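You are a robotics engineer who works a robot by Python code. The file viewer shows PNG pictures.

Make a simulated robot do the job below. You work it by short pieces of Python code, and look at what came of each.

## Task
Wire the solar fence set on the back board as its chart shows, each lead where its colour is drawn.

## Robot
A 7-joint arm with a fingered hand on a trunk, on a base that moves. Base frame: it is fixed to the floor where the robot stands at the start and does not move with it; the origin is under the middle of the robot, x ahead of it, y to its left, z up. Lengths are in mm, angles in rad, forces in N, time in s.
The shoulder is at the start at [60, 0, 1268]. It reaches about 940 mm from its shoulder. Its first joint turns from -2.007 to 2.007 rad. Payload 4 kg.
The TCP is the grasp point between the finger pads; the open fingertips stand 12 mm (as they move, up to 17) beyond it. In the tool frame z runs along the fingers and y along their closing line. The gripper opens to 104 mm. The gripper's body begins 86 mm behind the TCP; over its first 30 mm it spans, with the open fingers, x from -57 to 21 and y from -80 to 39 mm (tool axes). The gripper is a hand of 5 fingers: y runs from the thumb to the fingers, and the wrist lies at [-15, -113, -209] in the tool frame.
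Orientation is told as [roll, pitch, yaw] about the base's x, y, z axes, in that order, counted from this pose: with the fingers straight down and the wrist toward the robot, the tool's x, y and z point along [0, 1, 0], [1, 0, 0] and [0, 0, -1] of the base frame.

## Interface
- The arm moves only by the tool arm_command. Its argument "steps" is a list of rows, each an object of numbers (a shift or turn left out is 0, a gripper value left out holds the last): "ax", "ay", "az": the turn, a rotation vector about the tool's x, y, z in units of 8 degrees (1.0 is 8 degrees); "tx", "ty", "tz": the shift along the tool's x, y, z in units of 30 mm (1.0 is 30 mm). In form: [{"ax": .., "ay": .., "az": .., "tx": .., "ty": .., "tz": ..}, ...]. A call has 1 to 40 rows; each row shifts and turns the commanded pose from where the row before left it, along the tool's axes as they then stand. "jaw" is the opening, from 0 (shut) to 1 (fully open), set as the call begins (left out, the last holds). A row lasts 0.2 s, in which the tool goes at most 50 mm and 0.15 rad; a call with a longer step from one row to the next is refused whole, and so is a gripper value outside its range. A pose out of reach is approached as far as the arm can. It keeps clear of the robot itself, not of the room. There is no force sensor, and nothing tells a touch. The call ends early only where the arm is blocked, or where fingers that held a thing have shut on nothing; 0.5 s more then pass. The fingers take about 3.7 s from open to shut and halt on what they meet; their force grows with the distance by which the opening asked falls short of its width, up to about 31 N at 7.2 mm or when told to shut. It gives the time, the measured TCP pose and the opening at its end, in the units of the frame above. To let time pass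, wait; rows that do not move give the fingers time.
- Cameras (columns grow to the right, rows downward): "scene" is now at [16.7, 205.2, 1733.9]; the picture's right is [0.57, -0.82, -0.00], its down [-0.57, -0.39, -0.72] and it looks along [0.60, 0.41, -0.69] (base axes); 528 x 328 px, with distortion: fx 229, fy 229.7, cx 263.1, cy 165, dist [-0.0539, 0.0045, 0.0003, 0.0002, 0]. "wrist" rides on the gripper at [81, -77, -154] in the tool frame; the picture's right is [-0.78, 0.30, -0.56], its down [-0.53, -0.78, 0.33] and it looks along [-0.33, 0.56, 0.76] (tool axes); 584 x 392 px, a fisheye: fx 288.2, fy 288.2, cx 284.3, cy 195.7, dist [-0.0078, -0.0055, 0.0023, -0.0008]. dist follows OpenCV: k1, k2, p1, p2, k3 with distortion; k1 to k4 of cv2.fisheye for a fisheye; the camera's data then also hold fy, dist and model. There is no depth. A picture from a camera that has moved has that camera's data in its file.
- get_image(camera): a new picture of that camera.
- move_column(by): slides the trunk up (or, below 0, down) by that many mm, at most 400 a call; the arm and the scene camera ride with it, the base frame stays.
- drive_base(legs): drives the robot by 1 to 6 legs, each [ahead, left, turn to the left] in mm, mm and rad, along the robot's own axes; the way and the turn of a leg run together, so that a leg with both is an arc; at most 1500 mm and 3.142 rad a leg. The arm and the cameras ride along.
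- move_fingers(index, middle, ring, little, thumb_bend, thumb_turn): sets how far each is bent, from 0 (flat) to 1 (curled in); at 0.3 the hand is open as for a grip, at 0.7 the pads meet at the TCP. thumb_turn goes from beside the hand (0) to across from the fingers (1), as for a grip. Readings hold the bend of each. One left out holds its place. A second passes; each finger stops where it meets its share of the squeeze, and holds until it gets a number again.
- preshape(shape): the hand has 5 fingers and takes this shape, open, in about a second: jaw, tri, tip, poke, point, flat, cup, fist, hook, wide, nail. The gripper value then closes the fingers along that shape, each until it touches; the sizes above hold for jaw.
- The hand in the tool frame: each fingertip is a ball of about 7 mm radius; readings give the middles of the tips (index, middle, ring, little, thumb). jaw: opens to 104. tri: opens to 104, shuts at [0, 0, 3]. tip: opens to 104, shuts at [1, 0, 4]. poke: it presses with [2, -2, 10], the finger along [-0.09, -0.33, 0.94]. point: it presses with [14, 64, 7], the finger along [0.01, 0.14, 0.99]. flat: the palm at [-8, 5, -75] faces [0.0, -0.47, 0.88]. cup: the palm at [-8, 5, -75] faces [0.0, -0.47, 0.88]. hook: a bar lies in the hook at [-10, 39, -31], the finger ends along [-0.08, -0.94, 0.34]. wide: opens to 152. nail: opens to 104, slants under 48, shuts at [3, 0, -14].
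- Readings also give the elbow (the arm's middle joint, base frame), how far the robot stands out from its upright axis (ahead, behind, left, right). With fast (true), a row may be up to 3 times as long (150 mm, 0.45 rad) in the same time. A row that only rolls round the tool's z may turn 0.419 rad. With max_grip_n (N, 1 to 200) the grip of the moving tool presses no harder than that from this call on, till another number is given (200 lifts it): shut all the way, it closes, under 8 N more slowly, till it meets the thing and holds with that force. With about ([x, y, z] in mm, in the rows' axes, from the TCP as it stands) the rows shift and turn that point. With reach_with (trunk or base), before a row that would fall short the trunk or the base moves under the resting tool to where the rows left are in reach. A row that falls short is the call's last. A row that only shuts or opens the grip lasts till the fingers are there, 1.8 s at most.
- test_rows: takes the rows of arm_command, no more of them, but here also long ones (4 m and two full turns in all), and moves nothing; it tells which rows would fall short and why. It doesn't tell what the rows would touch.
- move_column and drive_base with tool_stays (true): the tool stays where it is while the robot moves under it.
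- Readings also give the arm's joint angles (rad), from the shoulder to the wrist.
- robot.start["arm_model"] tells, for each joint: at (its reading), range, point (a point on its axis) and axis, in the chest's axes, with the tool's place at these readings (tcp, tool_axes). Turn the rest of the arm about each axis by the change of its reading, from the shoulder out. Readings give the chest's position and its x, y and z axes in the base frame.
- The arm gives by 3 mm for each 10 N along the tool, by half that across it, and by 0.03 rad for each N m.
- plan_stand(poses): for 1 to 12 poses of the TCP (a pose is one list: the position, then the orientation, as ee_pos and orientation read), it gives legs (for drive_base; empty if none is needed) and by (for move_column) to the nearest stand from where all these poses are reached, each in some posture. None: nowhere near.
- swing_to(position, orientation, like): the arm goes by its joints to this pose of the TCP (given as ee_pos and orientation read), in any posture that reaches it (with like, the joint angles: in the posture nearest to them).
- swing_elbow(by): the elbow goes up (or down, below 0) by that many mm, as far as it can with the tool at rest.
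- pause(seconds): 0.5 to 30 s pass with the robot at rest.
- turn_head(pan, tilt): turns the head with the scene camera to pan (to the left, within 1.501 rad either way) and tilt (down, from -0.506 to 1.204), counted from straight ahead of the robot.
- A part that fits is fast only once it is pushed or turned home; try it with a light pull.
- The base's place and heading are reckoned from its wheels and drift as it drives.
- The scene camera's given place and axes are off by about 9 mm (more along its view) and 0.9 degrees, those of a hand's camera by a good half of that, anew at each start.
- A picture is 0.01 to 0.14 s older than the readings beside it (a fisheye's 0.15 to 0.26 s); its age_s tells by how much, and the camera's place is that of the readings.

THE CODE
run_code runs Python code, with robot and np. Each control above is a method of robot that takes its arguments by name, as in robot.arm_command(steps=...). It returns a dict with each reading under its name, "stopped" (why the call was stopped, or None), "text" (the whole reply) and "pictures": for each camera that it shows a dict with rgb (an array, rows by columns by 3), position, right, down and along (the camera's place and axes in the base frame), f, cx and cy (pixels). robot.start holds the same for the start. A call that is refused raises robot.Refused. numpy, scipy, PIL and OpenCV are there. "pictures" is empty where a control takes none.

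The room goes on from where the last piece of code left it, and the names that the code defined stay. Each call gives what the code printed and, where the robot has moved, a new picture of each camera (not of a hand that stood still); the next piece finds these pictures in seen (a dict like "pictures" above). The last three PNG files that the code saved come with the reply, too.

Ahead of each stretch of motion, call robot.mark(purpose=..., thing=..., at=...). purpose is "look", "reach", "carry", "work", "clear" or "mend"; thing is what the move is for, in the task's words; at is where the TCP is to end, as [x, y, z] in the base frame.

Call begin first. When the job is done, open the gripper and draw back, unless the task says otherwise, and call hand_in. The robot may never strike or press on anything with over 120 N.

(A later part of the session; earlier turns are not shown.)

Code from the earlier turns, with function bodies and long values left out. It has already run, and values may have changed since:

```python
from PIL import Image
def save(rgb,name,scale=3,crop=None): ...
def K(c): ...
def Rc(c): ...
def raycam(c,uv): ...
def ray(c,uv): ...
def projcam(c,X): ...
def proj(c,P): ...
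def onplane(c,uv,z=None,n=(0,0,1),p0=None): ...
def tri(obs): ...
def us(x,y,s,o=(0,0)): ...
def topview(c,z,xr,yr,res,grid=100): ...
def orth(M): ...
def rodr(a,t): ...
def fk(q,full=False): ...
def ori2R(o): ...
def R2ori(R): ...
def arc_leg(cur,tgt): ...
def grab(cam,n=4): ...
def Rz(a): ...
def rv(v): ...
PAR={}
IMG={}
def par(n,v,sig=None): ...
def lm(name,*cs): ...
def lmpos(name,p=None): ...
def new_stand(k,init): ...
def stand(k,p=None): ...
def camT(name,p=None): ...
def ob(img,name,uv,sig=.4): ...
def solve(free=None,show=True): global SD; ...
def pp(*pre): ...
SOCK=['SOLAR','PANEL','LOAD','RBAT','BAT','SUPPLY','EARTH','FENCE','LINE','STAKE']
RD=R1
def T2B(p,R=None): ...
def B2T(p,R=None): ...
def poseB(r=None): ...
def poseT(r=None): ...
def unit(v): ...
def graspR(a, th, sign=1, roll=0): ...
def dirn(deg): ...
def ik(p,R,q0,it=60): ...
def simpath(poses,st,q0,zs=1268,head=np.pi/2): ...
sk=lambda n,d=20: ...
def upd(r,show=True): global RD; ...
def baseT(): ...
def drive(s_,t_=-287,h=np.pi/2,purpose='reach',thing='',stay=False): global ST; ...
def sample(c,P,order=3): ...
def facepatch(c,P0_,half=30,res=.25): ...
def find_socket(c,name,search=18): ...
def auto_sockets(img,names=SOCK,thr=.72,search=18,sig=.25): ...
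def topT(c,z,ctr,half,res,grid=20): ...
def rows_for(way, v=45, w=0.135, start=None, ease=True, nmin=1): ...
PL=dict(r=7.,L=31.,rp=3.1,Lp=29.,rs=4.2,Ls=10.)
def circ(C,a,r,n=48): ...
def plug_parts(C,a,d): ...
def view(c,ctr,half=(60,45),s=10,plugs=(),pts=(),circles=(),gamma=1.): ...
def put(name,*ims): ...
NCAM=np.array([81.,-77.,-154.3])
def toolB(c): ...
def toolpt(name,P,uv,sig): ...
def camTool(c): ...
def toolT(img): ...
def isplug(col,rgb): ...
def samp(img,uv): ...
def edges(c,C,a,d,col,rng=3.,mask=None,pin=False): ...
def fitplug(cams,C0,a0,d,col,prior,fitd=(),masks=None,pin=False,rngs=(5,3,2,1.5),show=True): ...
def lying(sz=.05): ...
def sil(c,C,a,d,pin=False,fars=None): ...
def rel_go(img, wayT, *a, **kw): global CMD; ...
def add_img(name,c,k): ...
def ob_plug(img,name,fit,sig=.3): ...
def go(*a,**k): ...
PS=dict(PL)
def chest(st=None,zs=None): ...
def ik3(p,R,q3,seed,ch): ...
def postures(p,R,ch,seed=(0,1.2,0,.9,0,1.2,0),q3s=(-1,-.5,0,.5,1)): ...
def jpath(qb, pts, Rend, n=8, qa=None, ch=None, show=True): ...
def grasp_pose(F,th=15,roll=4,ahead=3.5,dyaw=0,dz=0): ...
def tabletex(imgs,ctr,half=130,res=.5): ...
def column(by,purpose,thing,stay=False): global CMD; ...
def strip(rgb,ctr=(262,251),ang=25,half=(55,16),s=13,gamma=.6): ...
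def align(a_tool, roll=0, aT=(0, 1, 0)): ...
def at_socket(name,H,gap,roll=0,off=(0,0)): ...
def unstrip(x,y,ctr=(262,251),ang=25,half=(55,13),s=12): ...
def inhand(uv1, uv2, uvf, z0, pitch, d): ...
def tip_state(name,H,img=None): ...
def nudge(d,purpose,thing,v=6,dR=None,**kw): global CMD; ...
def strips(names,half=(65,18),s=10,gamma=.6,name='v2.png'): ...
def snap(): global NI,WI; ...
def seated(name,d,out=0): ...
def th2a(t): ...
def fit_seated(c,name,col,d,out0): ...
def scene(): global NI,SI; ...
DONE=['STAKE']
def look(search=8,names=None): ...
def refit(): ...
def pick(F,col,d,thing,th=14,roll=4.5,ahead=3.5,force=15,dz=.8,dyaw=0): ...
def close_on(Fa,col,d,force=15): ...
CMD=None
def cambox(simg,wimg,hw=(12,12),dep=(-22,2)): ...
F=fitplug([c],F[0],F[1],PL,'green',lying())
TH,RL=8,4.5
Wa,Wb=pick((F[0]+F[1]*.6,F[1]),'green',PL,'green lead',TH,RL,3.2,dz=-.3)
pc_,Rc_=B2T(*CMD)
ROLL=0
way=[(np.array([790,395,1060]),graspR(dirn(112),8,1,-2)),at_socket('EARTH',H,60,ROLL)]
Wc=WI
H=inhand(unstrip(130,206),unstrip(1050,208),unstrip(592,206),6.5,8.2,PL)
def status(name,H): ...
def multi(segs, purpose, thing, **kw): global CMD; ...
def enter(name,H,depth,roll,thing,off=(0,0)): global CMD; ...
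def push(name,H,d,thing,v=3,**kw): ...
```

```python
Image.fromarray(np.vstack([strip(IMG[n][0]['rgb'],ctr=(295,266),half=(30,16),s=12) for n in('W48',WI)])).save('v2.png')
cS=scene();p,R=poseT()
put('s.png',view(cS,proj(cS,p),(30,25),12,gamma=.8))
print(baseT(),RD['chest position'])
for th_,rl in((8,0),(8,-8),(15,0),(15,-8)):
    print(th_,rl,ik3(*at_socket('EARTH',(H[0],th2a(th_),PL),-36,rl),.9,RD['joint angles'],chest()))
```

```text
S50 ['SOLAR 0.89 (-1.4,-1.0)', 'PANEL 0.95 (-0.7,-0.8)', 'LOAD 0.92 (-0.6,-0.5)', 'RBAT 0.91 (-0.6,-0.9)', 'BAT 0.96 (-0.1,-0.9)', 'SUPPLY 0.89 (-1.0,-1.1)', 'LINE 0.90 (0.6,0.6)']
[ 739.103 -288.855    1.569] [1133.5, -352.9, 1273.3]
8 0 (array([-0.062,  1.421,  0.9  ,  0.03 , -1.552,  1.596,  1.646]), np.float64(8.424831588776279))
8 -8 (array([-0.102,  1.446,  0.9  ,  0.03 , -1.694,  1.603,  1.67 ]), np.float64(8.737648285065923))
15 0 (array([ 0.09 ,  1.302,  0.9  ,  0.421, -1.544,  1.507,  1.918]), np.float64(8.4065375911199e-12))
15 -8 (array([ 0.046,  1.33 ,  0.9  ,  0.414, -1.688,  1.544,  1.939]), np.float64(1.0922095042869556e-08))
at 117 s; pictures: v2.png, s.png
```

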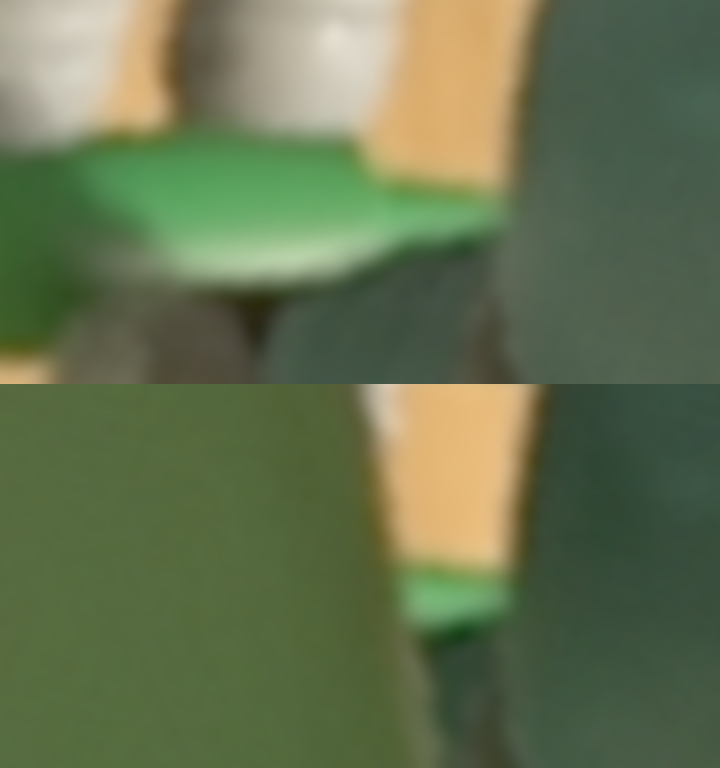

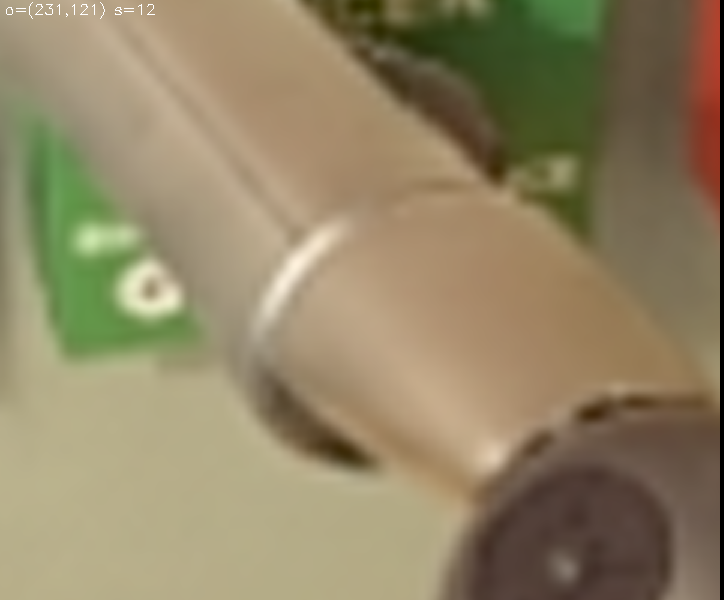

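```python
Wa=WI
push('EARTH',H,[-1.8,11,-.3],'green lead')
Image.fromarray(np.vstack([strip(IMG[n][0]['rgb'],ctr=(305,271),half=(30,30),s=6) for n in(Wa,WI)])).save('v2.png')
```

```text
t 118.0 q [ 0.    1.37  0.94  0.2  -1.58  1.64  1.77]
  tip: cmd [-2.  18.1 -0.3] cam [ 1.1 18.8  0.3] read [ 0.3 17.2  0.1] gap 5.8 [[8.3, 8.6, 3.3], [-9.4, 9.4, 1.7], [-1.0, -13.8, 3.0]]
at 118 s; pictures: scene, wrist, v2.png
```

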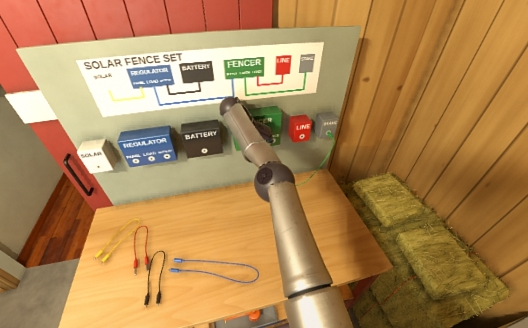

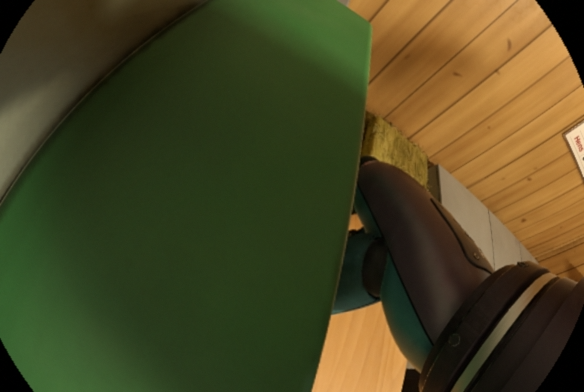

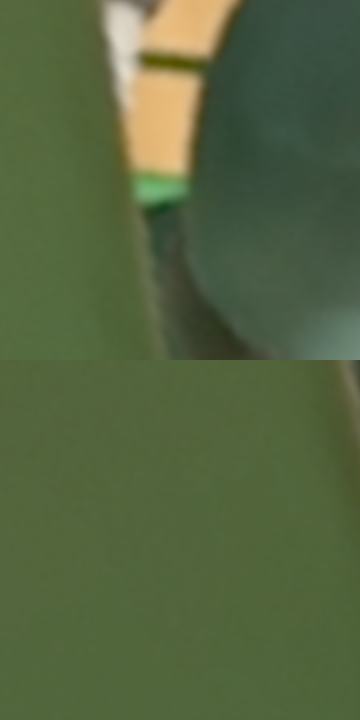

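```python
def meanpose():
    a,b=toolT(WI),poseT();return (a[0]+b[0])/2,a[1]
def jaw(v,purpose,thing,**kw):
    robot.mark(purpose=purpose,thing=thing,at=list(map(float,(CMD or poseB())[0])))
    r=upd(robot.arm_command(steps=[{}],jaw=v,**kw),False);print(' jaw',r['finger_gap'],[r['fingertips'][i] for i in(0,1,4)],r['stopped'])
Hc=(np.array([1.9,-1.2,3.7]),th2a(16),PL)
CMD=T2B(*meanpose())
jaw(.2,'work','green lead')
multi([([at_socket('EARTH',Hc,-18,ROLL,(0,-1.))],6,.05)],'work','green lead');status('EARTH',Hc)
strips([WI],half=(65,20))
c=camT(WI);put('v.png',view(c,(285,255),(40,30),10,[seated('EARTH',PL,12)],gamma=.8))
```

```text
jaw 21.4 [[8.2, 17.1, 4.2], [-9.4, 17.7, 3.3], [0.3, -19.3, 2.5]] None
t 121.8 q [ 0.2   1.25  1.    0.66 -1.62  1.51  2.05]
  tip: cmd [-0. 18. -1.] cam [ 0.3 16.2 -0.6] read [ 0.2 17.  -2.3] gap 21.4 [[8.2, 17.1, 4.2], [-9.4, 17.7, 3.3], [0.3, -19.3, 2.5]]
at 122 s; pictures: scene, wrist, v2.png, v.png
```

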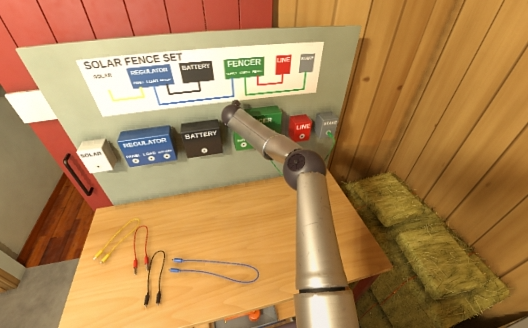

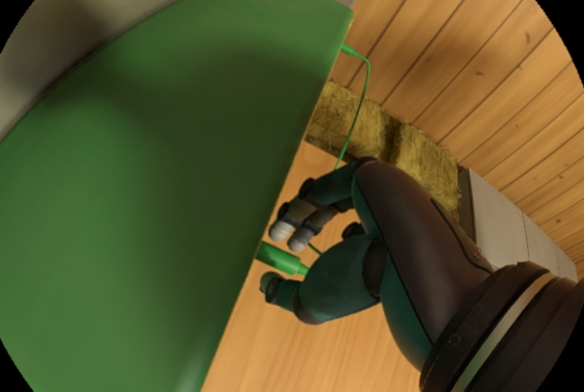

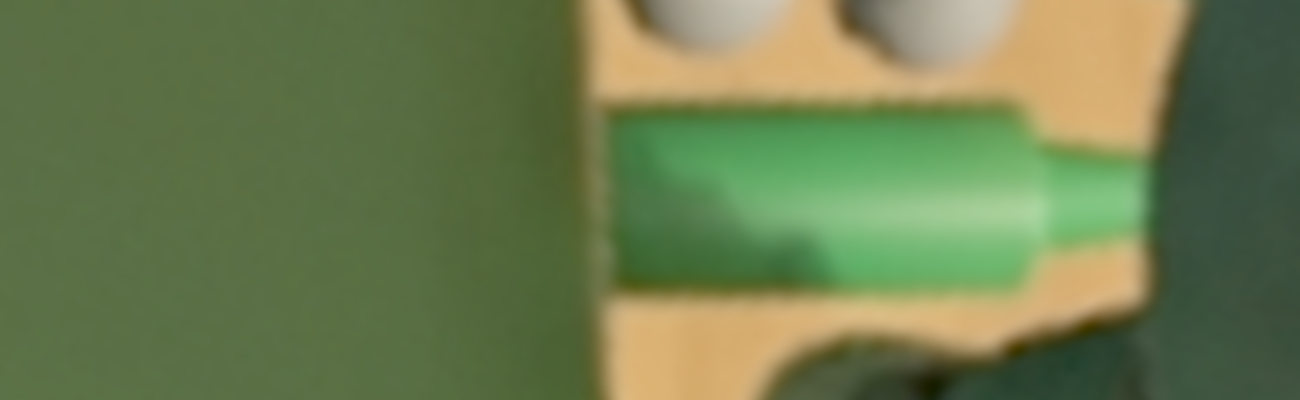

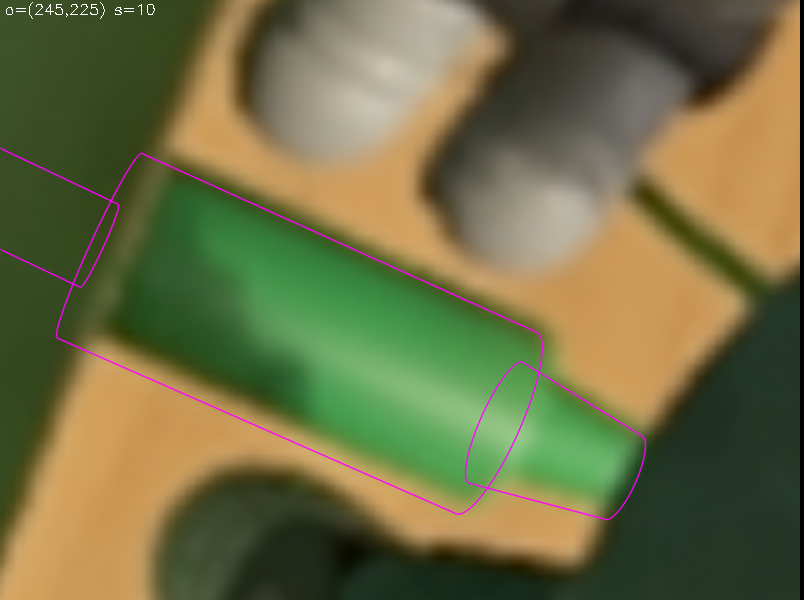

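```python
jaw(0,'work','green lead',max_grip_n=20)
push('EARTH',Hc,[-.8,11,.6],'green lead')
push('EARTH',Hc,[-.4,8,0],'green lead')
```

```text
jaw 6.7 [[8.9, 9.9, 4.5], [-10.7, 10.1, 3.9], [-0.8, -11.8, 2.3]] None
t 125.3 q [ 0.15  1.28  0.98  0.54 -1.62  1.52  1.99]
  tip: cmd [-0.8 29.  -0.4] cam [-0.  26.2 -0. ] read [ 1.3 26.  -1.4] gap 6.0 [[10.1, 10.4, 3.6], [-10.7, 10.1, 3.9], [-1.1, -11.8, 3.1]]
t 126.3 q [ 0.11  1.31  0.97  0.45 -1.62  1.52  1.95]
  tip: cmd [-1.2 37.  -0.4] cam [-0.3 33.  -0.3] read [ 0.7 31.2 -0.2] gap 6.4 [[8.6, 10.3, 3.5], [-10.7, 10.1, 3.9], [-1.2, -13.0, 3.3]]
at 126 s; pictures: scene, wrist
```

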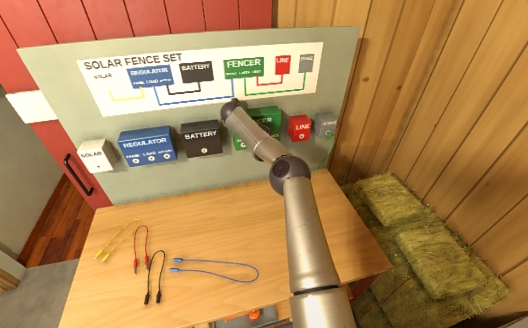

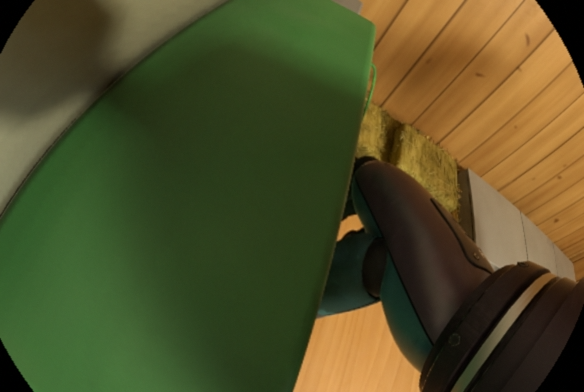

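```python
def finish(name,H,thing,pull=11,back=30):
    push(name,H,[.8,-pull,0],thing,v=4)
    jaw(.24,'clear',thing)
    p,R=B2T(*CMD);multi([([(p+[0,-back,9],R)],14,.05)],'clear',thing)
    c=snap();put('v.png',view(c,proj(c,lmpos(name)-[0,12,0]),(45,30),9,gamma=.75))
push('EARTH',Hc,[0,2,0],'green lead')
finish('EARTH',Hc,'green lead',11.5,32)
```

```text
t 127.1 q [ 0.1   1.32  0.97  0.43 -1.62  1.52  1.94]
  tip: cmd [-1.2 39.  -0.4] cam [-0.1 32.4 -0.7] read [-0.6 34.1 -1.7] gap 7.0 [[8.4, 10.3, 4.2], [-10.7, 10.1, 3.9], [-3.0, -11.7, 2.6]]
t 128.0 q [ 0.15  1.28  0.97  0.55 -1.61  1.51  2.  ]
  tip: cmd [-0.4 27.5 -0.4] cam [-1.2 30.6 -0.2] read [ 0.1 30.7 -1.1] gap 7.0 [[8.7, 11.5, 3.7], [-10.7, 10.1, 3.9], [0.2, -11.8, 3.4]]
 jaw 27.4 [[7.5, 20.0, 4.0], [-9.0, 18.7, 4.0], [0.2, -21.3, 3.7]] None
t 130.5 q [ 0.26  1.17  0.98  0.82 -1.57  1.52  2.12]
at 131 s; pictures: scene, wrist, v.png
```

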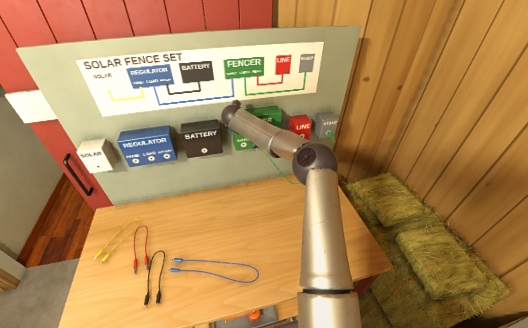

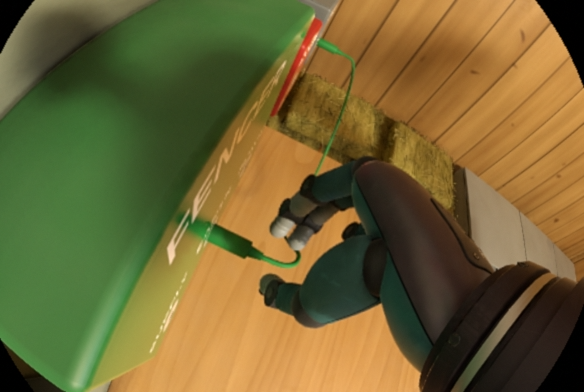

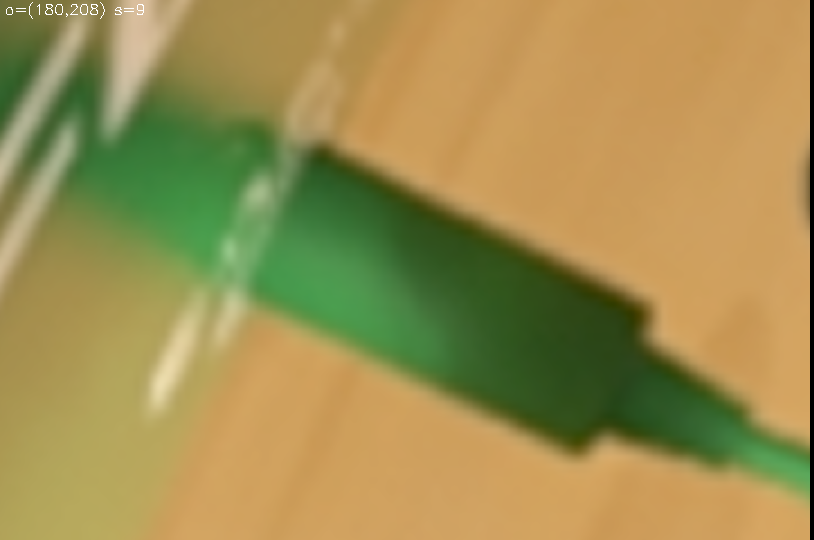

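```python
DONE.append('EARTH')
p,R=B2T(*CMD)
go([(p+[-8,-35,18],R),(np.array([740,300,1170]),graspR(dirn(135),10,1,-5))],'clear','green lead')
drive(425,-279,thing='black lead');CMD=None
cS=scene();c=look(search=12);print(baseT());WK=WI
Fk=fitplug([c],lmpos('k2'),dirn(268),PS,'black',lying())
TH,RL=9,4.5
pg,Rg=grasp_pose((lmpos('k2'),dirn(268)),TH,RL);pre=pg+[0,0,45]
postures(pg,Rg,chest(),(0,1.2,0,1.6,0,.8,-1.6))
```

```text
t 132.6 stopped None T [ 740.9  298.8 1170.4] gap 27.4 q [ 0.76  0.8   1.24  1.88 -1.7   1.13  2.03] bend [0.6, 0.61, 0.95, 0.96, 0.59, 1.0]
  !! ["joints allow a turn about the tool's z of: [2.618, -1.047]"]
  rows 8 err [ 0.9 -1.2  0.4] [ 0.17 -0.13  0.11] tips [7.5, 20.0, 4.0] [0.2, -21.3, 3.7]
t 135.1 stopped None T [ 426.3  310.8 1170.8] gap 27.4 q [ 0.77  0.8   1.24  1.88 -1.7   1.13  2.02] bend [0.6, 0.61, 0.95, 0.96, 0.59, 1.0]
base [ 419.903 -281.06     1.565]
S58 ['SOLAR 0.95 (3.8,1.0)', 'LOAD 0.94 (3.5,0.5)', 'RBAT 0.91 (3.4,0.4)', 'BAT 0.94 (3.6,0.7)', 'SUPPLY 0.93 (3.8,-0.2)', 'FENCE 0.91 (3.9,-0.2)', 'LINE 0.91 (4.6,-0.4)']
W59 ['PANEL 0.92 (-1.4,1.0)', 'LOAD 0.92 (-1.7,0.9)', 'RBAT 0.92 (-2.0,0.8)', 'BAT 0.97 (-2.6,0.6)', 'SUPPLY 0.95 (-3.5,0.4)', 'FENCE 0.92 (-4.0,0.4)', 'LINE 0.85 (-4.6,0.1)']
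[ 419.899 -282.496    1.568]
numpy/_core/fromnumeric.py:3860: RuntimeWarning: Mean of empty slice.
  return _methods._mean(a, axis=axis, dtype=dtype,
numpy/_core/_methods.py:144: RuntimeWarning: invalid value encountered in scalar divide
  ret = ret.dtype.type(ret / rcount)
fit [330.8  108.38 867.11] [-0.035 -0.999  0.   ] yaw -92.0 {} n [0] rms px nan prior [0. 0.]
    [-0.76  1.66 -1.    1.82  2.01  1.77 -2.68] err 0 OK
    [-0.34  1.27 -0.5   1.82  1.56  1.21 -2.8 ] err 0 OK
    [ 0.1   1.16  0.    1.82  1.16  0.79 -2.69] err 0 OK
    [ 0.55  1.27  0.5   1.82  0.39  0.48 -2.17] err 0 OK
    [ 0.96  1.66  1.    1.82 -0.96  0.66 -1.13] err 0 OK
at 135 s; pictures: scene, wrist
```

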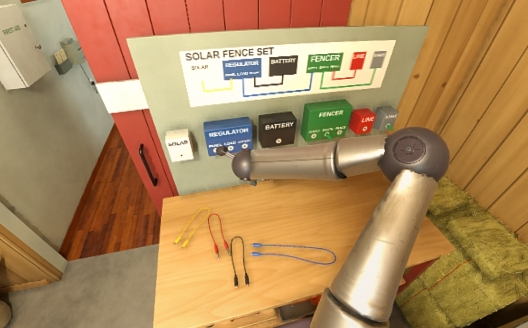

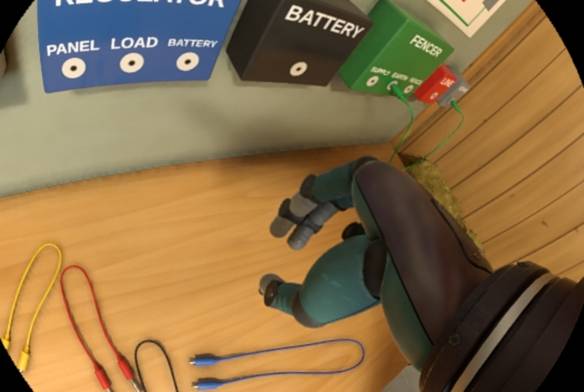

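```python
solve();pp('Z','Tf','Tb');print([lmpos(n)[0].round(1) for n in SOCK],lmpos('k2'))
pg,Rg=grasp_pose((lmpos('k2'),dirn(267)),TH,RL);pre=pg+[0,0,45]
p,R=poseT()
qb,e=ik3(pre,Rg,.7,(.6,1.3,.7,1.8,0,.5,-1.8),chest());print(qb,e)
way=jpath(qb,[p,(p+pre)/2+[0,0,10],pre],Rg,n=6)
AT=unit([0,1,np.tan(np.radians(2.))])
def at_socket(name,H,gap,roll=0,off=(0,0),tilt=None):
    C,a,d=H;tl=(2. if d['Lp']<15 else 0.) if tilt is None else tilt
    R=align(a,roll,[0,1,np.tan(np.radians(tl))]);tip=C+a*(d['L']/2+d['Lp'])
    return lmpos(name)+[off[0],-gap,off[1]]-R@tip,R
Hs=(np.array([2,-1.5,6.6]),th2a(9),PS)
carry=[(pg+[0,5,50],Rg),(np.array([330,190,1030]),graspR(dirn(200),9,1,8)),(np.array([335,330,1130]),graspR(dirn(130),9,1,0)),(np.array([420,420,1160]),graspR(dirn(95),11,1,-4)),at_socket('BAT',Hs,75,-5)]
go(way+[(pg,Rg)]+carry+[at_socket('BAT',Hs,-17,-5)],'','',test=True,v=90,w=.27)
print(ik3(*at_socket('BAT',Hs,-17,-5),.9,RD['joint angles'],chest()),ik3(*at_socket('RBAT',Hs,-17,5),.9,RD['joint angles'],chest()))
for nm,uv in(('SOLAR',(177,135)),('REG',(229,126)),('BAT',(278,119)),('FEN',(329,106)),('LINE',(365,113))): print(nm,onplane(camT(SI),uv,n=(0,1,0),p0=np.array([0,PAR['Tface'],0])).round(0))
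```

```text
rms(sig) 0.34 []
{'Ztab': ((859.9), (0.9)), 'Zsock': ((1159.8), (1.1)), 'Tface': ((529.2), (1.5)), 'Tback': ((597.6), (2.4))}
[np.float64(158.3), np.float64(298.3), np.float64(358.2), np.float64(418.1), np.float64(567.8), np.float64(732.5), np.float64(797.3), np.float64(862.4), np.float64(997.4), np.float64(1126.7)] [330.633 108.381 866.948]
[ 0.713  1.236  0.7    1.898 -0.004  0.475 -1.782] 1.3160666125344011e-06
   [ 0.71  0.8   1.15  1.82 -1.41  1.02  1.39] e0 wrist [ 375.  200. 1357.] cam [ 300.  259. 1290.] elbow [ 587.  -28. 1516.]
   [ 0.68  0.85  1.06  1.78 -1.13  0.91  0.76] e0 wrist [ 389.  217. 1332.] cam [ 298.  221. 1259.] elbow [ 587.  -14. 1505.]
   [ 0.66  0.92  0.97  1.77 -0.85  0.8   0.12] e0 wrist [ 407.  223. 1290.] cam [ 317.  178. 1231.] elbow [ 592.    0. 1486.]
   [ 0.66  1.    0.88  1.8  -0.57  0.69 -0.51] e0 wrist [ 426.  215. 1237.] cam [ 352.  136. 1196.] elbow [ 603.   14. 1462.]
   [ 0.68  1.1   0.79  1.85 -0.29  0.58 -1.15] e0 wrist [ 446.  191. 1176.] cam [ 390.   95. 1143.] elbow [ 619.   24. 1431.]
   [ 0.71  1.24  0.7   1.9  -0.    0.47 -1.78] e0 wrist [ 462.  153. 1111.] cam [ 418.   51. 1075.] elbow [ 639.   31. 1388.]
26 every row is in reach
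fingertips at the last pose, as now bent (base frame): [[1079.0, 473.0, 1165.0], [1076.0, 457.0, 1161.0], [1042.0, 434.0, 1214.0], [1039.0, 421.0, 1218.0], [1037.0, 470.0, 1161.0]]
(array([ 0.159,  1.339,  0.9  ,  0.346, -1.618,  1.502,  1.764]), np.float64(2.7283250746255605e-10)) (array([-0.086,  1.377,  0.9  ,  0.142, -1.467,  1.611,  1.794]), np.float64(1.1677651545736704e-08))
SOLAR [ 164.  529. 1255.]
REG [ 363.  529. 1264.]
BAT [ 562.  529. 1267.]
FEN [ 781.  529. 1299.]
LINE [ 972.  529. 1244.]
at 135 s; pictures: scene, wrist
```

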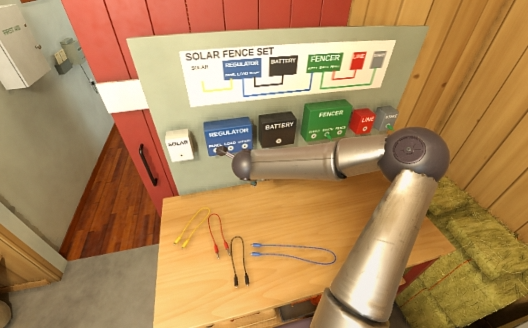

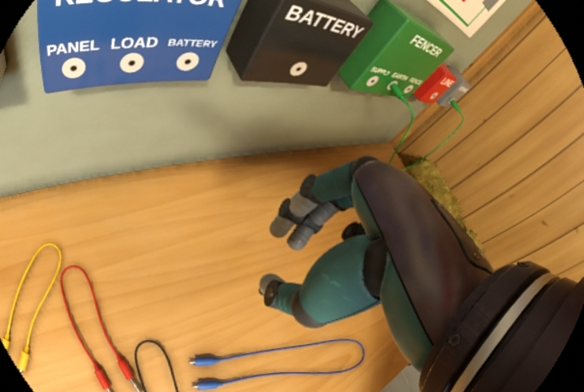

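```python
go(way,'reach','black lead',jaw=.23)
c=look(names=[])
F=fitplug([c],lmpos('k2'),dirn(267),PS,'black',lying())
put('v.png',view(c,(255,260),(55,40),8,[F],gamma=.6))
```

```text
t 139.8 stopped None T [330.7 112.8 916.2] gap 24.8 q [ 1.11  1.84  1.26  1.9  -1.27  0.95 -0.88] bend [0.61, 0.61, 0.95, 0.96, 0.6, 1.0]
  !! ["joints allow a turn about the tool's z of: [1.396, -2.618]"]
  rows 21 err [-0.2  0.9 -0.4] [-0.12 -0.14 -0.07] tips [9.4, 18.8, 4.1] [-0.2, -19.1, 3.0]
W60 []
fit [329.99 106.79 866.95] [-0.068 -0.998 -0.   ] yaw -93.9 {} n [16] rms px 0.28 prior [-0.  -0.1]
at 140 s; pictures: scene, wrist, v.png
```

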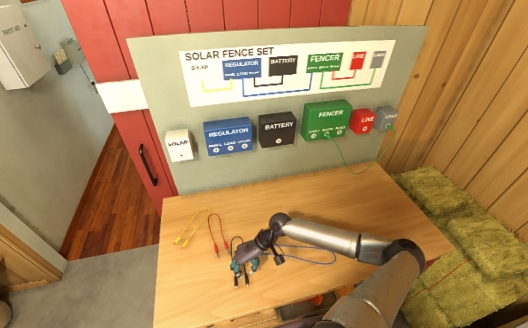

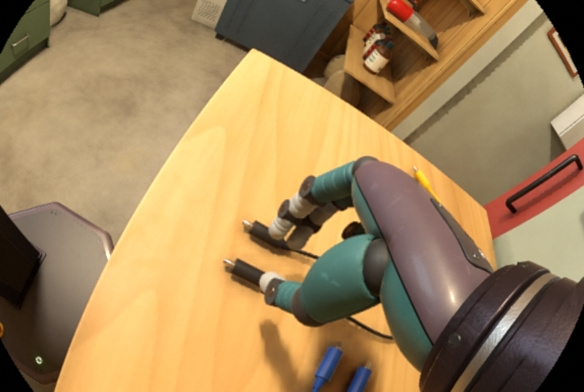

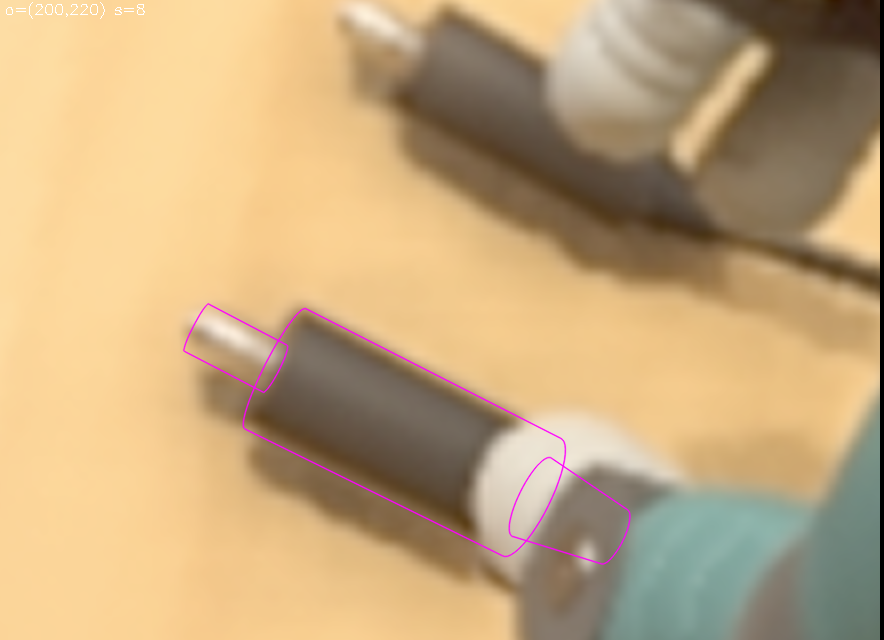

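```python
def close_on(Fa,col,d,force=15):
    Wa=WI
    r=upd(robot.arm_command(steps=[{}],jaw=0,max_grip_n=force),False);print(' gap',r['finger_gap'],r['fingertips'][:2],r['fingertips'][4])
    snap();p,R=toolT(WI);print(' shut:',p.round(1),poseT()[0].round(1))
    return Wa,WI
Wa,Wb=pick(F,'black',PS,'black lead',TH,RL,3.4,dz=-.1)
pc_,Rc_=B2T(*CMD)
go([(pc_+[0,0,14],Rc_),(pc_+[0,10,55],Rz(-.15)@Rc_)],'carry','black lead',v=14)
snap();Wc=WI
strips([Wa,Wb,WI],half=(55,13),s=12)
```

```text
t 141.0 stopped None T [332.1 110.9 873.7] gap 25.1 q [ 1.11  1.91  1.19  1.84 -1.33  0.9  -0.93] bend [0.61, 0.61, 0.95, 0.96, 0.6, 1.0]
  !! ["joints allow a turn about the tool's z of: [0.873, -0.175]"]
  rows 4 err [1.8 0.8 2.2] [ 0.28 -0.11  0.18] tips [9.4, 18.8, 4.1] [-0.5, -19.0, 2.0]
W61 []
fit [332.52 106.19 866.95] [-0.089 -0.996 -0.001] yaw -95.1 {} n [17] rms px 0.54 prior [-0.  -0.1]
 open: [331.2 109.2 873.8] [ 1.832 -2.038  7.038] [0.988 0.028 0.155]
 gap 7.7 [[8.0, 6.6, 3.9], [-9.0, 7.8, 4.7]] [0.3, -15.1, 3.5]
 shut: [331.7 109.2 873.5] [332.6 111.1 873.5]
t 144.5 stopped None T [332.4 122.7 925.3] gap 7.3 q [ 1.15  1.82  1.25  1.95 -1.34  0.85 -0.7 ] bend [0.7, 0.7, 1.0, 1.0, 0.64, 1.0]
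  !! ["joints allow a turn about the tool's z of: [1.222, -2.793]"]
  rows 6 err [ 2.1  2.6 -1.2] [ 0.18 -0.01 -0.04] tips [8.1, 7.8, 4.5] [0.3, -15.1, 3.5]
at 145 s; pictures: scene, wrist, v2.png
```

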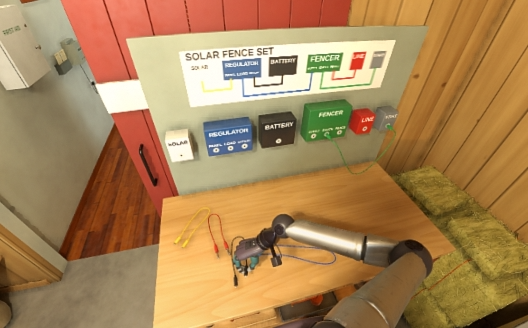

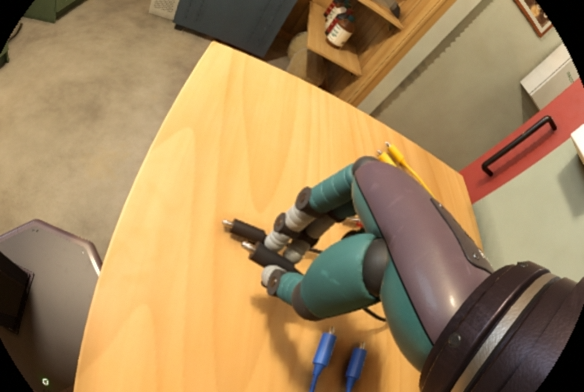

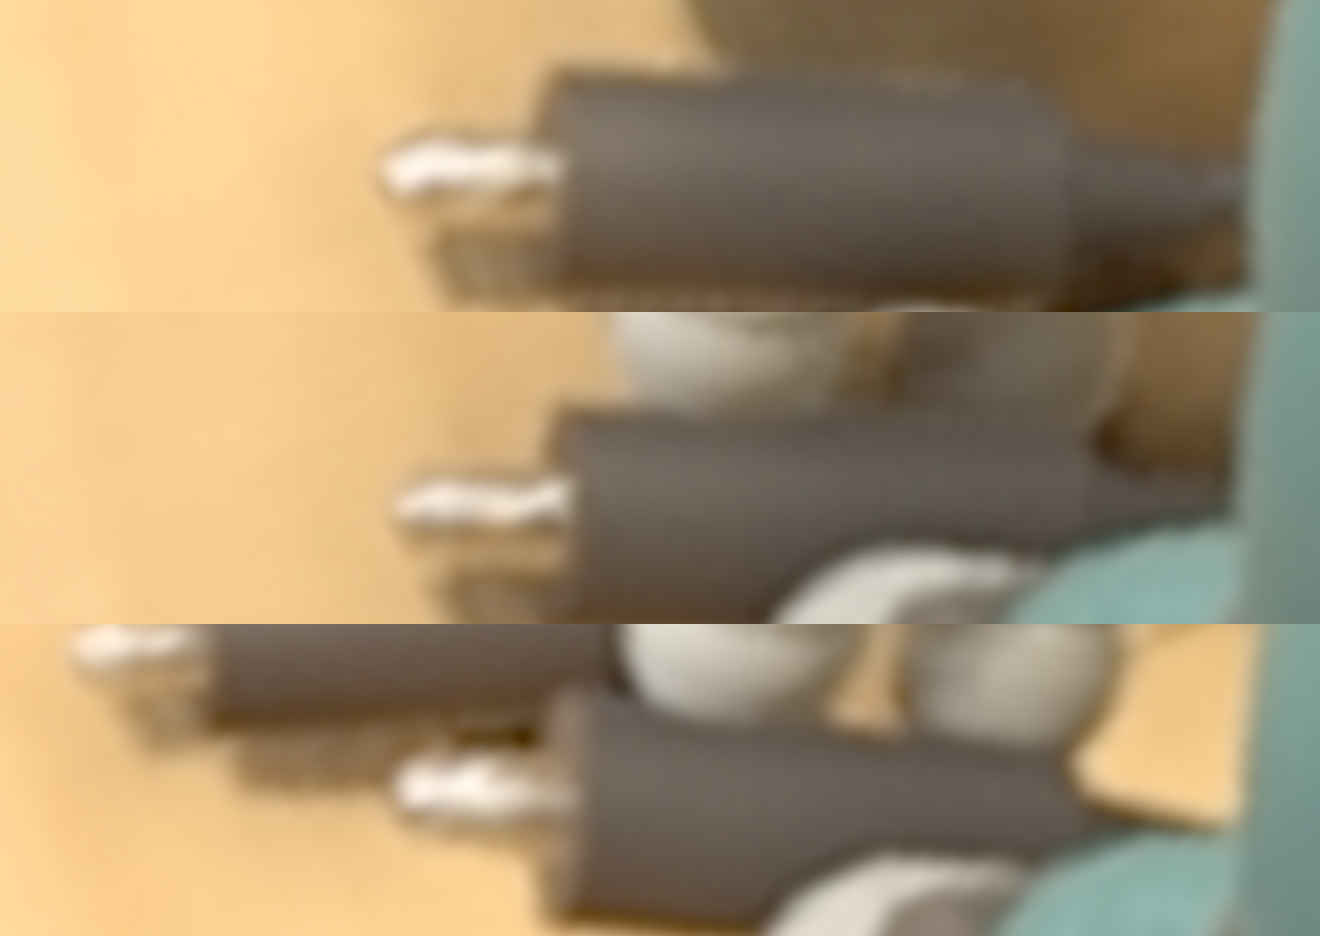

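```python
print(RD['fingertips'])
H=inhand(unstrip(420,170),unstrip(1050,236),unstrip(564,185),6.6,7.5,PS)
ROLL=-5
carry=[(np.array([332,200,1030]),graspR(dirn(200),9,1,8)),(np.array([335,340,1130]),graspR(dirn(135),9,1,0)),(np.array([420,420,1160]),graspR(dirn(100),10,1,-4)),at_socket('BAT',H,75,ROLL)]
go(carry+[at_socket('BAT',H,-17,ROLL)],'','',test=True)
go(carry,'carry','black lead',v=28,w=.125)
c=look();tip_state('BAT',H)
Image.fromarray(np.vstack([strip(IMG[n][0]['rgb'],half=(55,16),s=12)[36:] for n in(Wc,WI)])).save('v2.png')
```

```text
[[8.1, 7.8, 4.5], [-9.0, 7.8, 4.7], [-25.4, -4.2, -66.5], [-36.9, -6.0, -70.2], [0.3, -15.1, 3.5]]
in hand [ 2.93 -2.92  6.99] [0.989 0.069 0.13 ] tip [26.67 -1.26 10.11]
28 every row is in reach
fingertips at the last pose, as now bent (base frame): [[1068.0, 475.0, 1165.0], [1067.0, 459.0, 1162.0], [1048.0, 432.0, 1227.0], [1045.0, 420.0, 1229.0], [1045.0, 468.0, 1162.0]]
t 150.9 stopped None T [ 570.7  428.1 1166.8] gap 6.4 q [ 0.58  1.26  1.35  1.11 -1.93  1.68  2.01] bend [0.7, 0.7, 1.0, 1.0, 0.65, 1.0]
  !! ["joints allow a turn about the tool's z of: [0.873, -3.142]"]
  rows 29 err [0.3 1.8 1.2] [ 0.08 -0.14  0.21] tips [8.1, 7.8, 4.5] [0.3, -15.1, 3.5]
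W64 ['BAT 0.94 (4.0,-3.8)', 'SUPPLY 0.84 (7.5,-3.4)']
tip-socket [ -1.8  -73.99   1.19] axis [-0.006  0.999  0.037]
at 151 s; pictures: scene, wrist, v2.png
```

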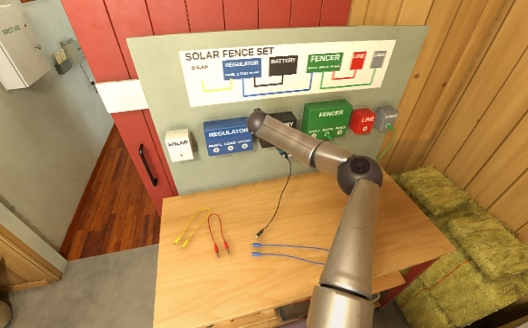

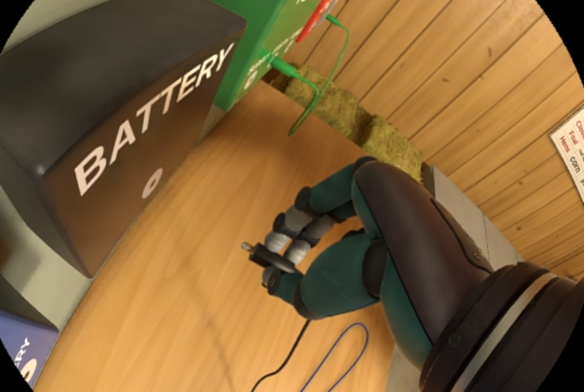

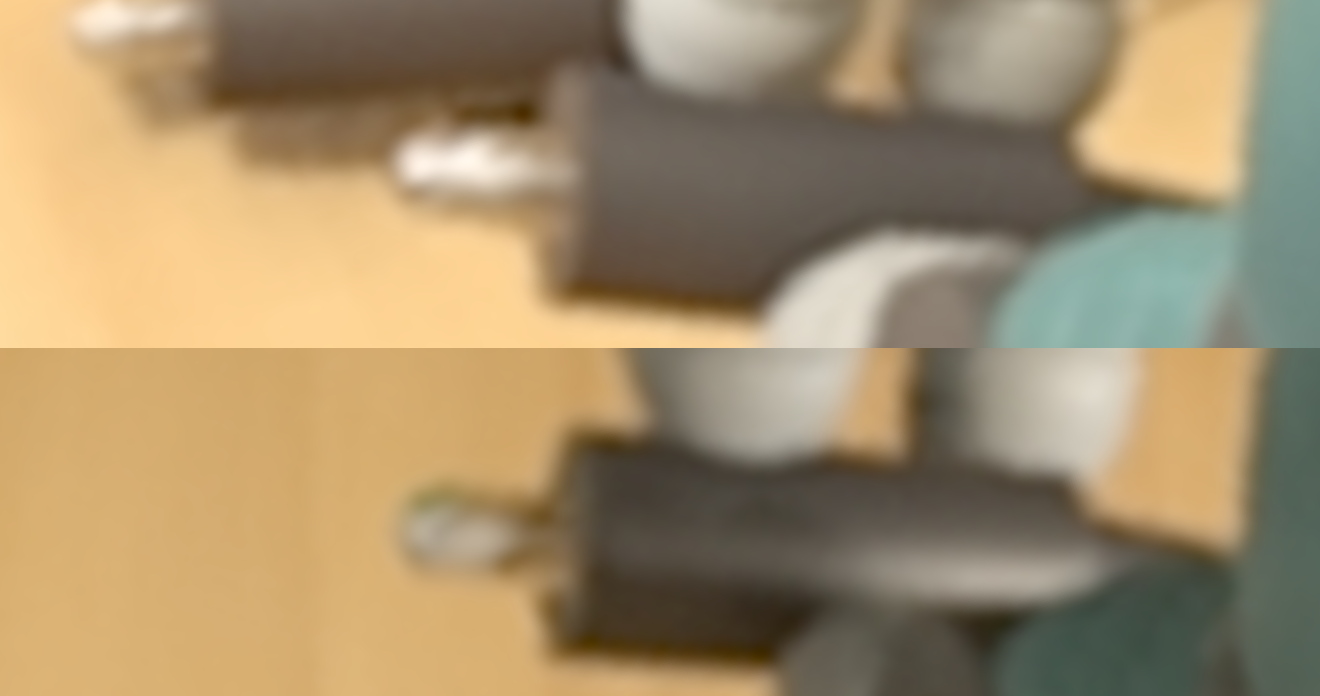

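```python
H=inhand(unstrip(440,183),unstrip(1060,243),unstrip(570,196),6.5,8,PS);tip_state('BAT',H)
def status(name,H):
    snap();C,a,d=H;tp=C+a*(d['L']/2+d['Lp'])
    f=lambda pr:(pr[0]+pr[1]@tp-lmpos(name)).round(1)
    print('  tip: cmd',f(B2T(*CMD)),'cam',f(toolT(WI)),'read',f(poseT()),'gap',RD['finger_gap'],[RD['fingertips'][i] for i in(0,1,4)])
    return (f(toolT(WI))+f(poseT()))/2,f(B2T(*CMD))
def near(name,H,roll,thing,gap=5,off=(0,0)):
    global CMD
    CMD=T2B(*toolT(WI))
    multi([([at_socket(name,H,gap+14,roll,off)],16,.05),([at_socket(name,H,gap,roll,off)],7,.05)],'carry',thing);return status(name,H)
def push(name,H,d,thing,v=3,first=None,**kw):
    p,R=B2T(*CMD);segs=[([(p+np.array(first,float),R)],v,.05)] if first is not None else []
    multi(segs+[([(p+np.array(d,float),R)],v,.05)],'work',thing,**kw);return status(name,H)
pe,Re=at_socket('BAT',H,-13,ROLL);print('camera front t',(pe+Re@[99,-85,-168])[1],'lens',pe+Re@NCAM)
m,cm=near('BAT',H,ROLL,'black lead',off=(-.5,0))
```

```text
in hand [ 2.6  -3.46  6.87] [0.988 0.066 0.139] tip [26.32 -1.89 10.2 ]
tip-socket [ -2.39 -74.37   0.99] axis [-0.008  1.     0.028]
camera front t 577.5430282842708 lens [ 476.234  562.726 1323.752]
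t 152.8 q [ 0.35  1.34  1.3   0.66 -1.97  1.6   1.82]
  tip: cmd [-0.5 -5.   0. ] cam [ 0.8 -5.1  0.1] read [ 1.9 -5.5 -0.5] gap 6.4 [[8.1, 7.8, 4.5], [-10.0, 8.1, 4.1], [0.3, -15.1, 3.5]]
at 153 s; pictures: scene, wrist
```

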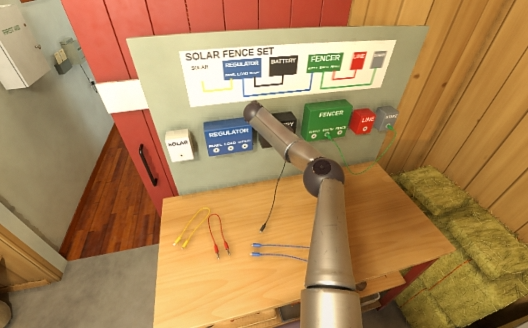

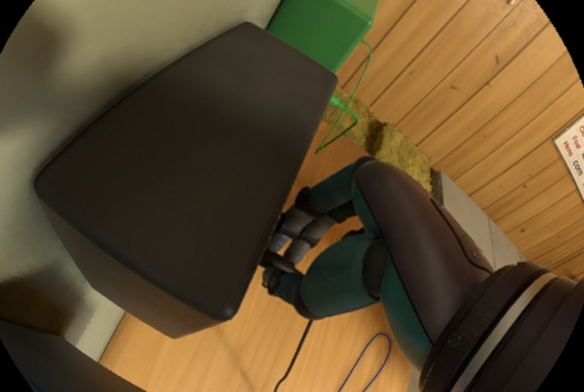

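```python
def sideview(img,z,srange,trange,res=.25):
    return topview(camT(img),z,srange,trange,res,0)
def cyl(img,ph=(-60,75),po=(-55,25),res=.1):
    c=camT(img);P,Q=np.meshgrid(np.radians(np.arange(*ph,res)),np.radians(np.arange(po[0],po[1],res*3)))
    d=np.stack([np.sin(P)*np.cos(Q),-np.sin(Q),-np.cos(P)*np.cos(Q)],-1)
    return sample(c,c['position']+d*100)
a,b=cyl('W64'),cyl('W65')
Image.fromarray((255*(np.clip(np.vstack([a,b]),0,255)/255)**.6).astype(np.uint8)).save('v.png')
print(camT('W64')['position'],camT('W65')['position']);pp('W64','W65','W48','W42','W17')
```

```text
[ 475.346  478.407 1331.304] [ 477.906  547.561 1330.099]
{'W17.p0': ((-0.2), 0), 'W17.r0': ((-0.0), 0), 'W17.p1': ((0.2), 0), 'W17.r1': ((-0.0), 0), 'W17.p2': ((-0.6), 0), 'W17.r2': ((0.0), 0), 'W42.p0': ((0.1), 0), 'W42.r0': ((-0.0), 0), 'W42.p1': ((0.4), 0), 'W42.r1': ((-0.0), 0), 'W42.p2': ((-0.2), 0), 'W42.r2': ((-0.0), 0), 'W48.p0': ((-0.2), 0), 'W48.r0': ((-0.0), 0), 'W48.p1': ((0.9), 0), 'W48.r1': ((-0.0), 0), 'W48.p2': ((0.1), 0), 'W48.r2': ((-0.0), 0), 'W64.p0': ((-0.6), (0.6)), 'W64.r0': ((-0.0008), (0.0015)), 'W64.p1': ((0.4), (0.5)), 'W64.r1': ((-0.0008), (0.0018)), 'W64.p2': ((-0.4), (0.6)), 'W64.r2': ((0.0002), (0.0018)), 'W65.p0': (0.0, 0), 'W65.r0': (0.0, 0), 'W65.p1': (0.0, 0), 'W65.r1': (0.0, 0), 'W65.p2': (0.0, 0), 'W65.r2': (0.0, 0)}
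at 153 s; pictures: v.png
```

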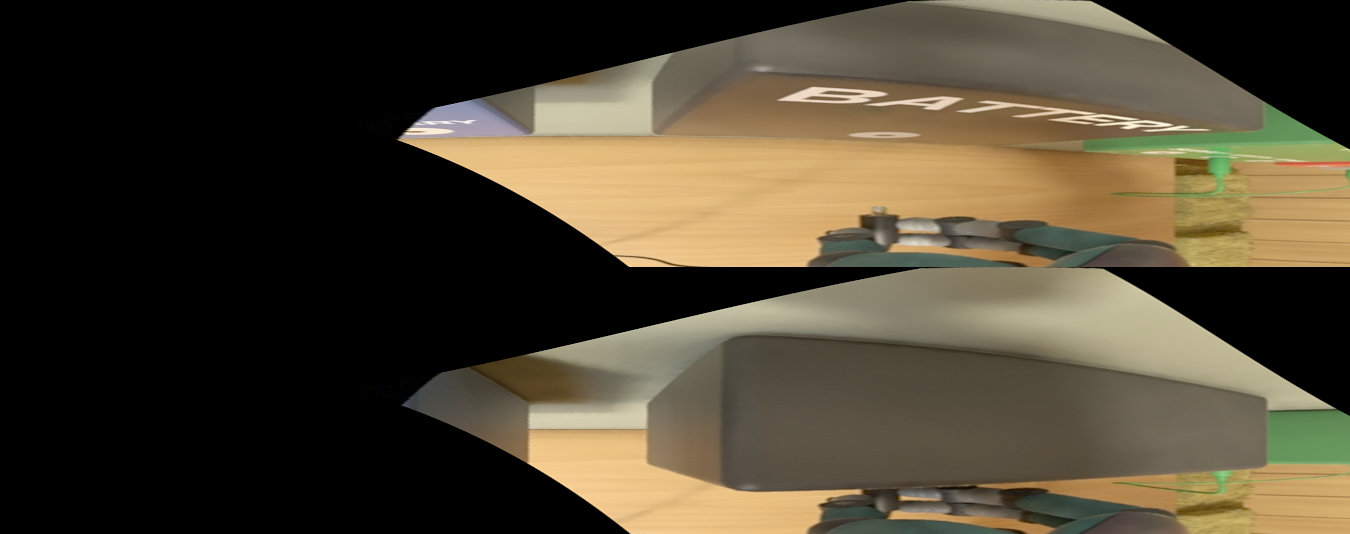

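```python
Wa=WI
push('BAT',H,[0,9.5,.6],'black lead',first=[0,2,.6])
def rear(names,s=8): Image.fromarray(np.hstack([strip(IMG[n][0]['rgb'],ctr=(292,264),half=(28,24),s=s) for n in names])).save('v2.png')
rear([Wa,WI])
```

```text
t 153.9 q [ 0.31  1.35  1.29  0.57 -1.97  1.58  1.78]
  tip: cmd [-0.5  4.5  0.6] cam [2.6 3.2 1.4] read [0.7 3.9 1.9] gap 6.6 [[8.9, 7.2, 3.9], [-10.0, 8.1, 4.1], [-0.1, -14.5, 3.5]]
at 154 s; pictures: scene, wrist, v2.png
```

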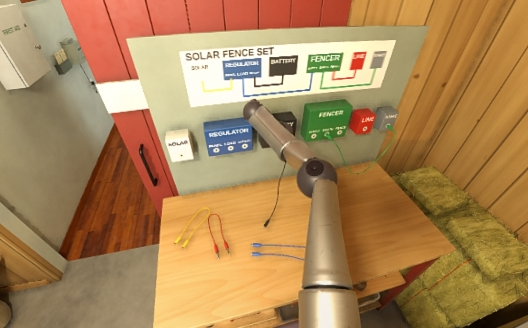

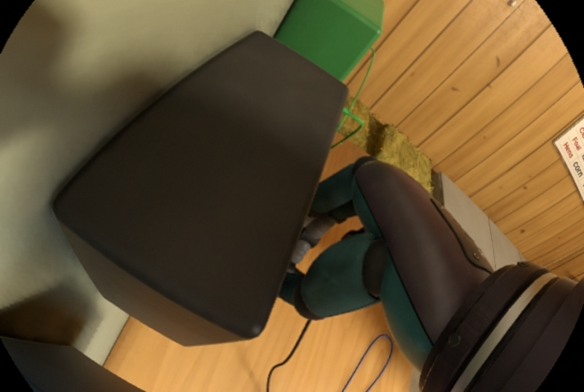

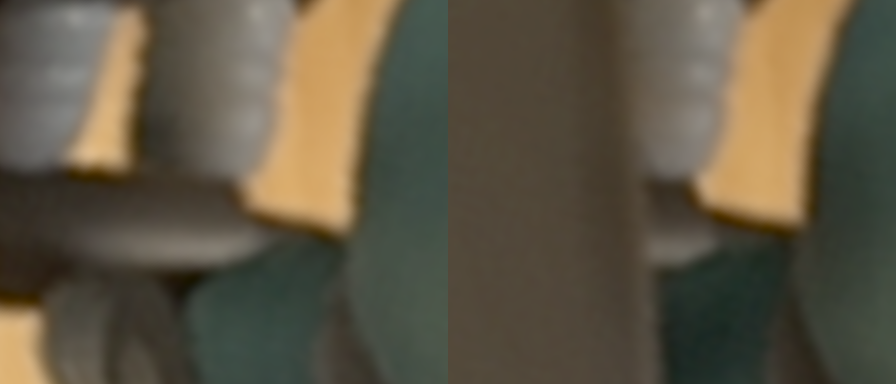

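```python
Wa=WI
push('BAT',H,[-.8,7,-.3],'black lead',v=2.5,jaw=0,max_grip_n=20);Wb=WI
push('BAT',H,[-.3,5,0],'black lead',v=2.5)
rear([Wa,Wb,WI])
```

```text
t 154.9 q [ 0.27  1.37  1.28  0.49 -1.97  1.57  1.74]
  tip: cmd [-1.3 11.5  0.3] cam [1.6 8.2 2.1] read [1.9 8.4 2. ] gap 5.6 [[7.7, 6.3, 3.4], [-7.5, 7.8, 4.7], [-4.0, -13.7, 2.9]]
t 156.1 q [ 0.24  1.38  1.27  0.43 -1.98  1.56  1.71]
  tip: cmd [-1.6 16.5  0.3] cam [ 1.3 13.3  1.7] read [ 1.8 13.1  1.9] gap 5.6 [[7.7, 6.3, 3.4], [-8.1, 7.2, 2.8], [-2.5, -13.6, 2.2]]
at 156 s; pictures: scene, wrist, v2.png
```

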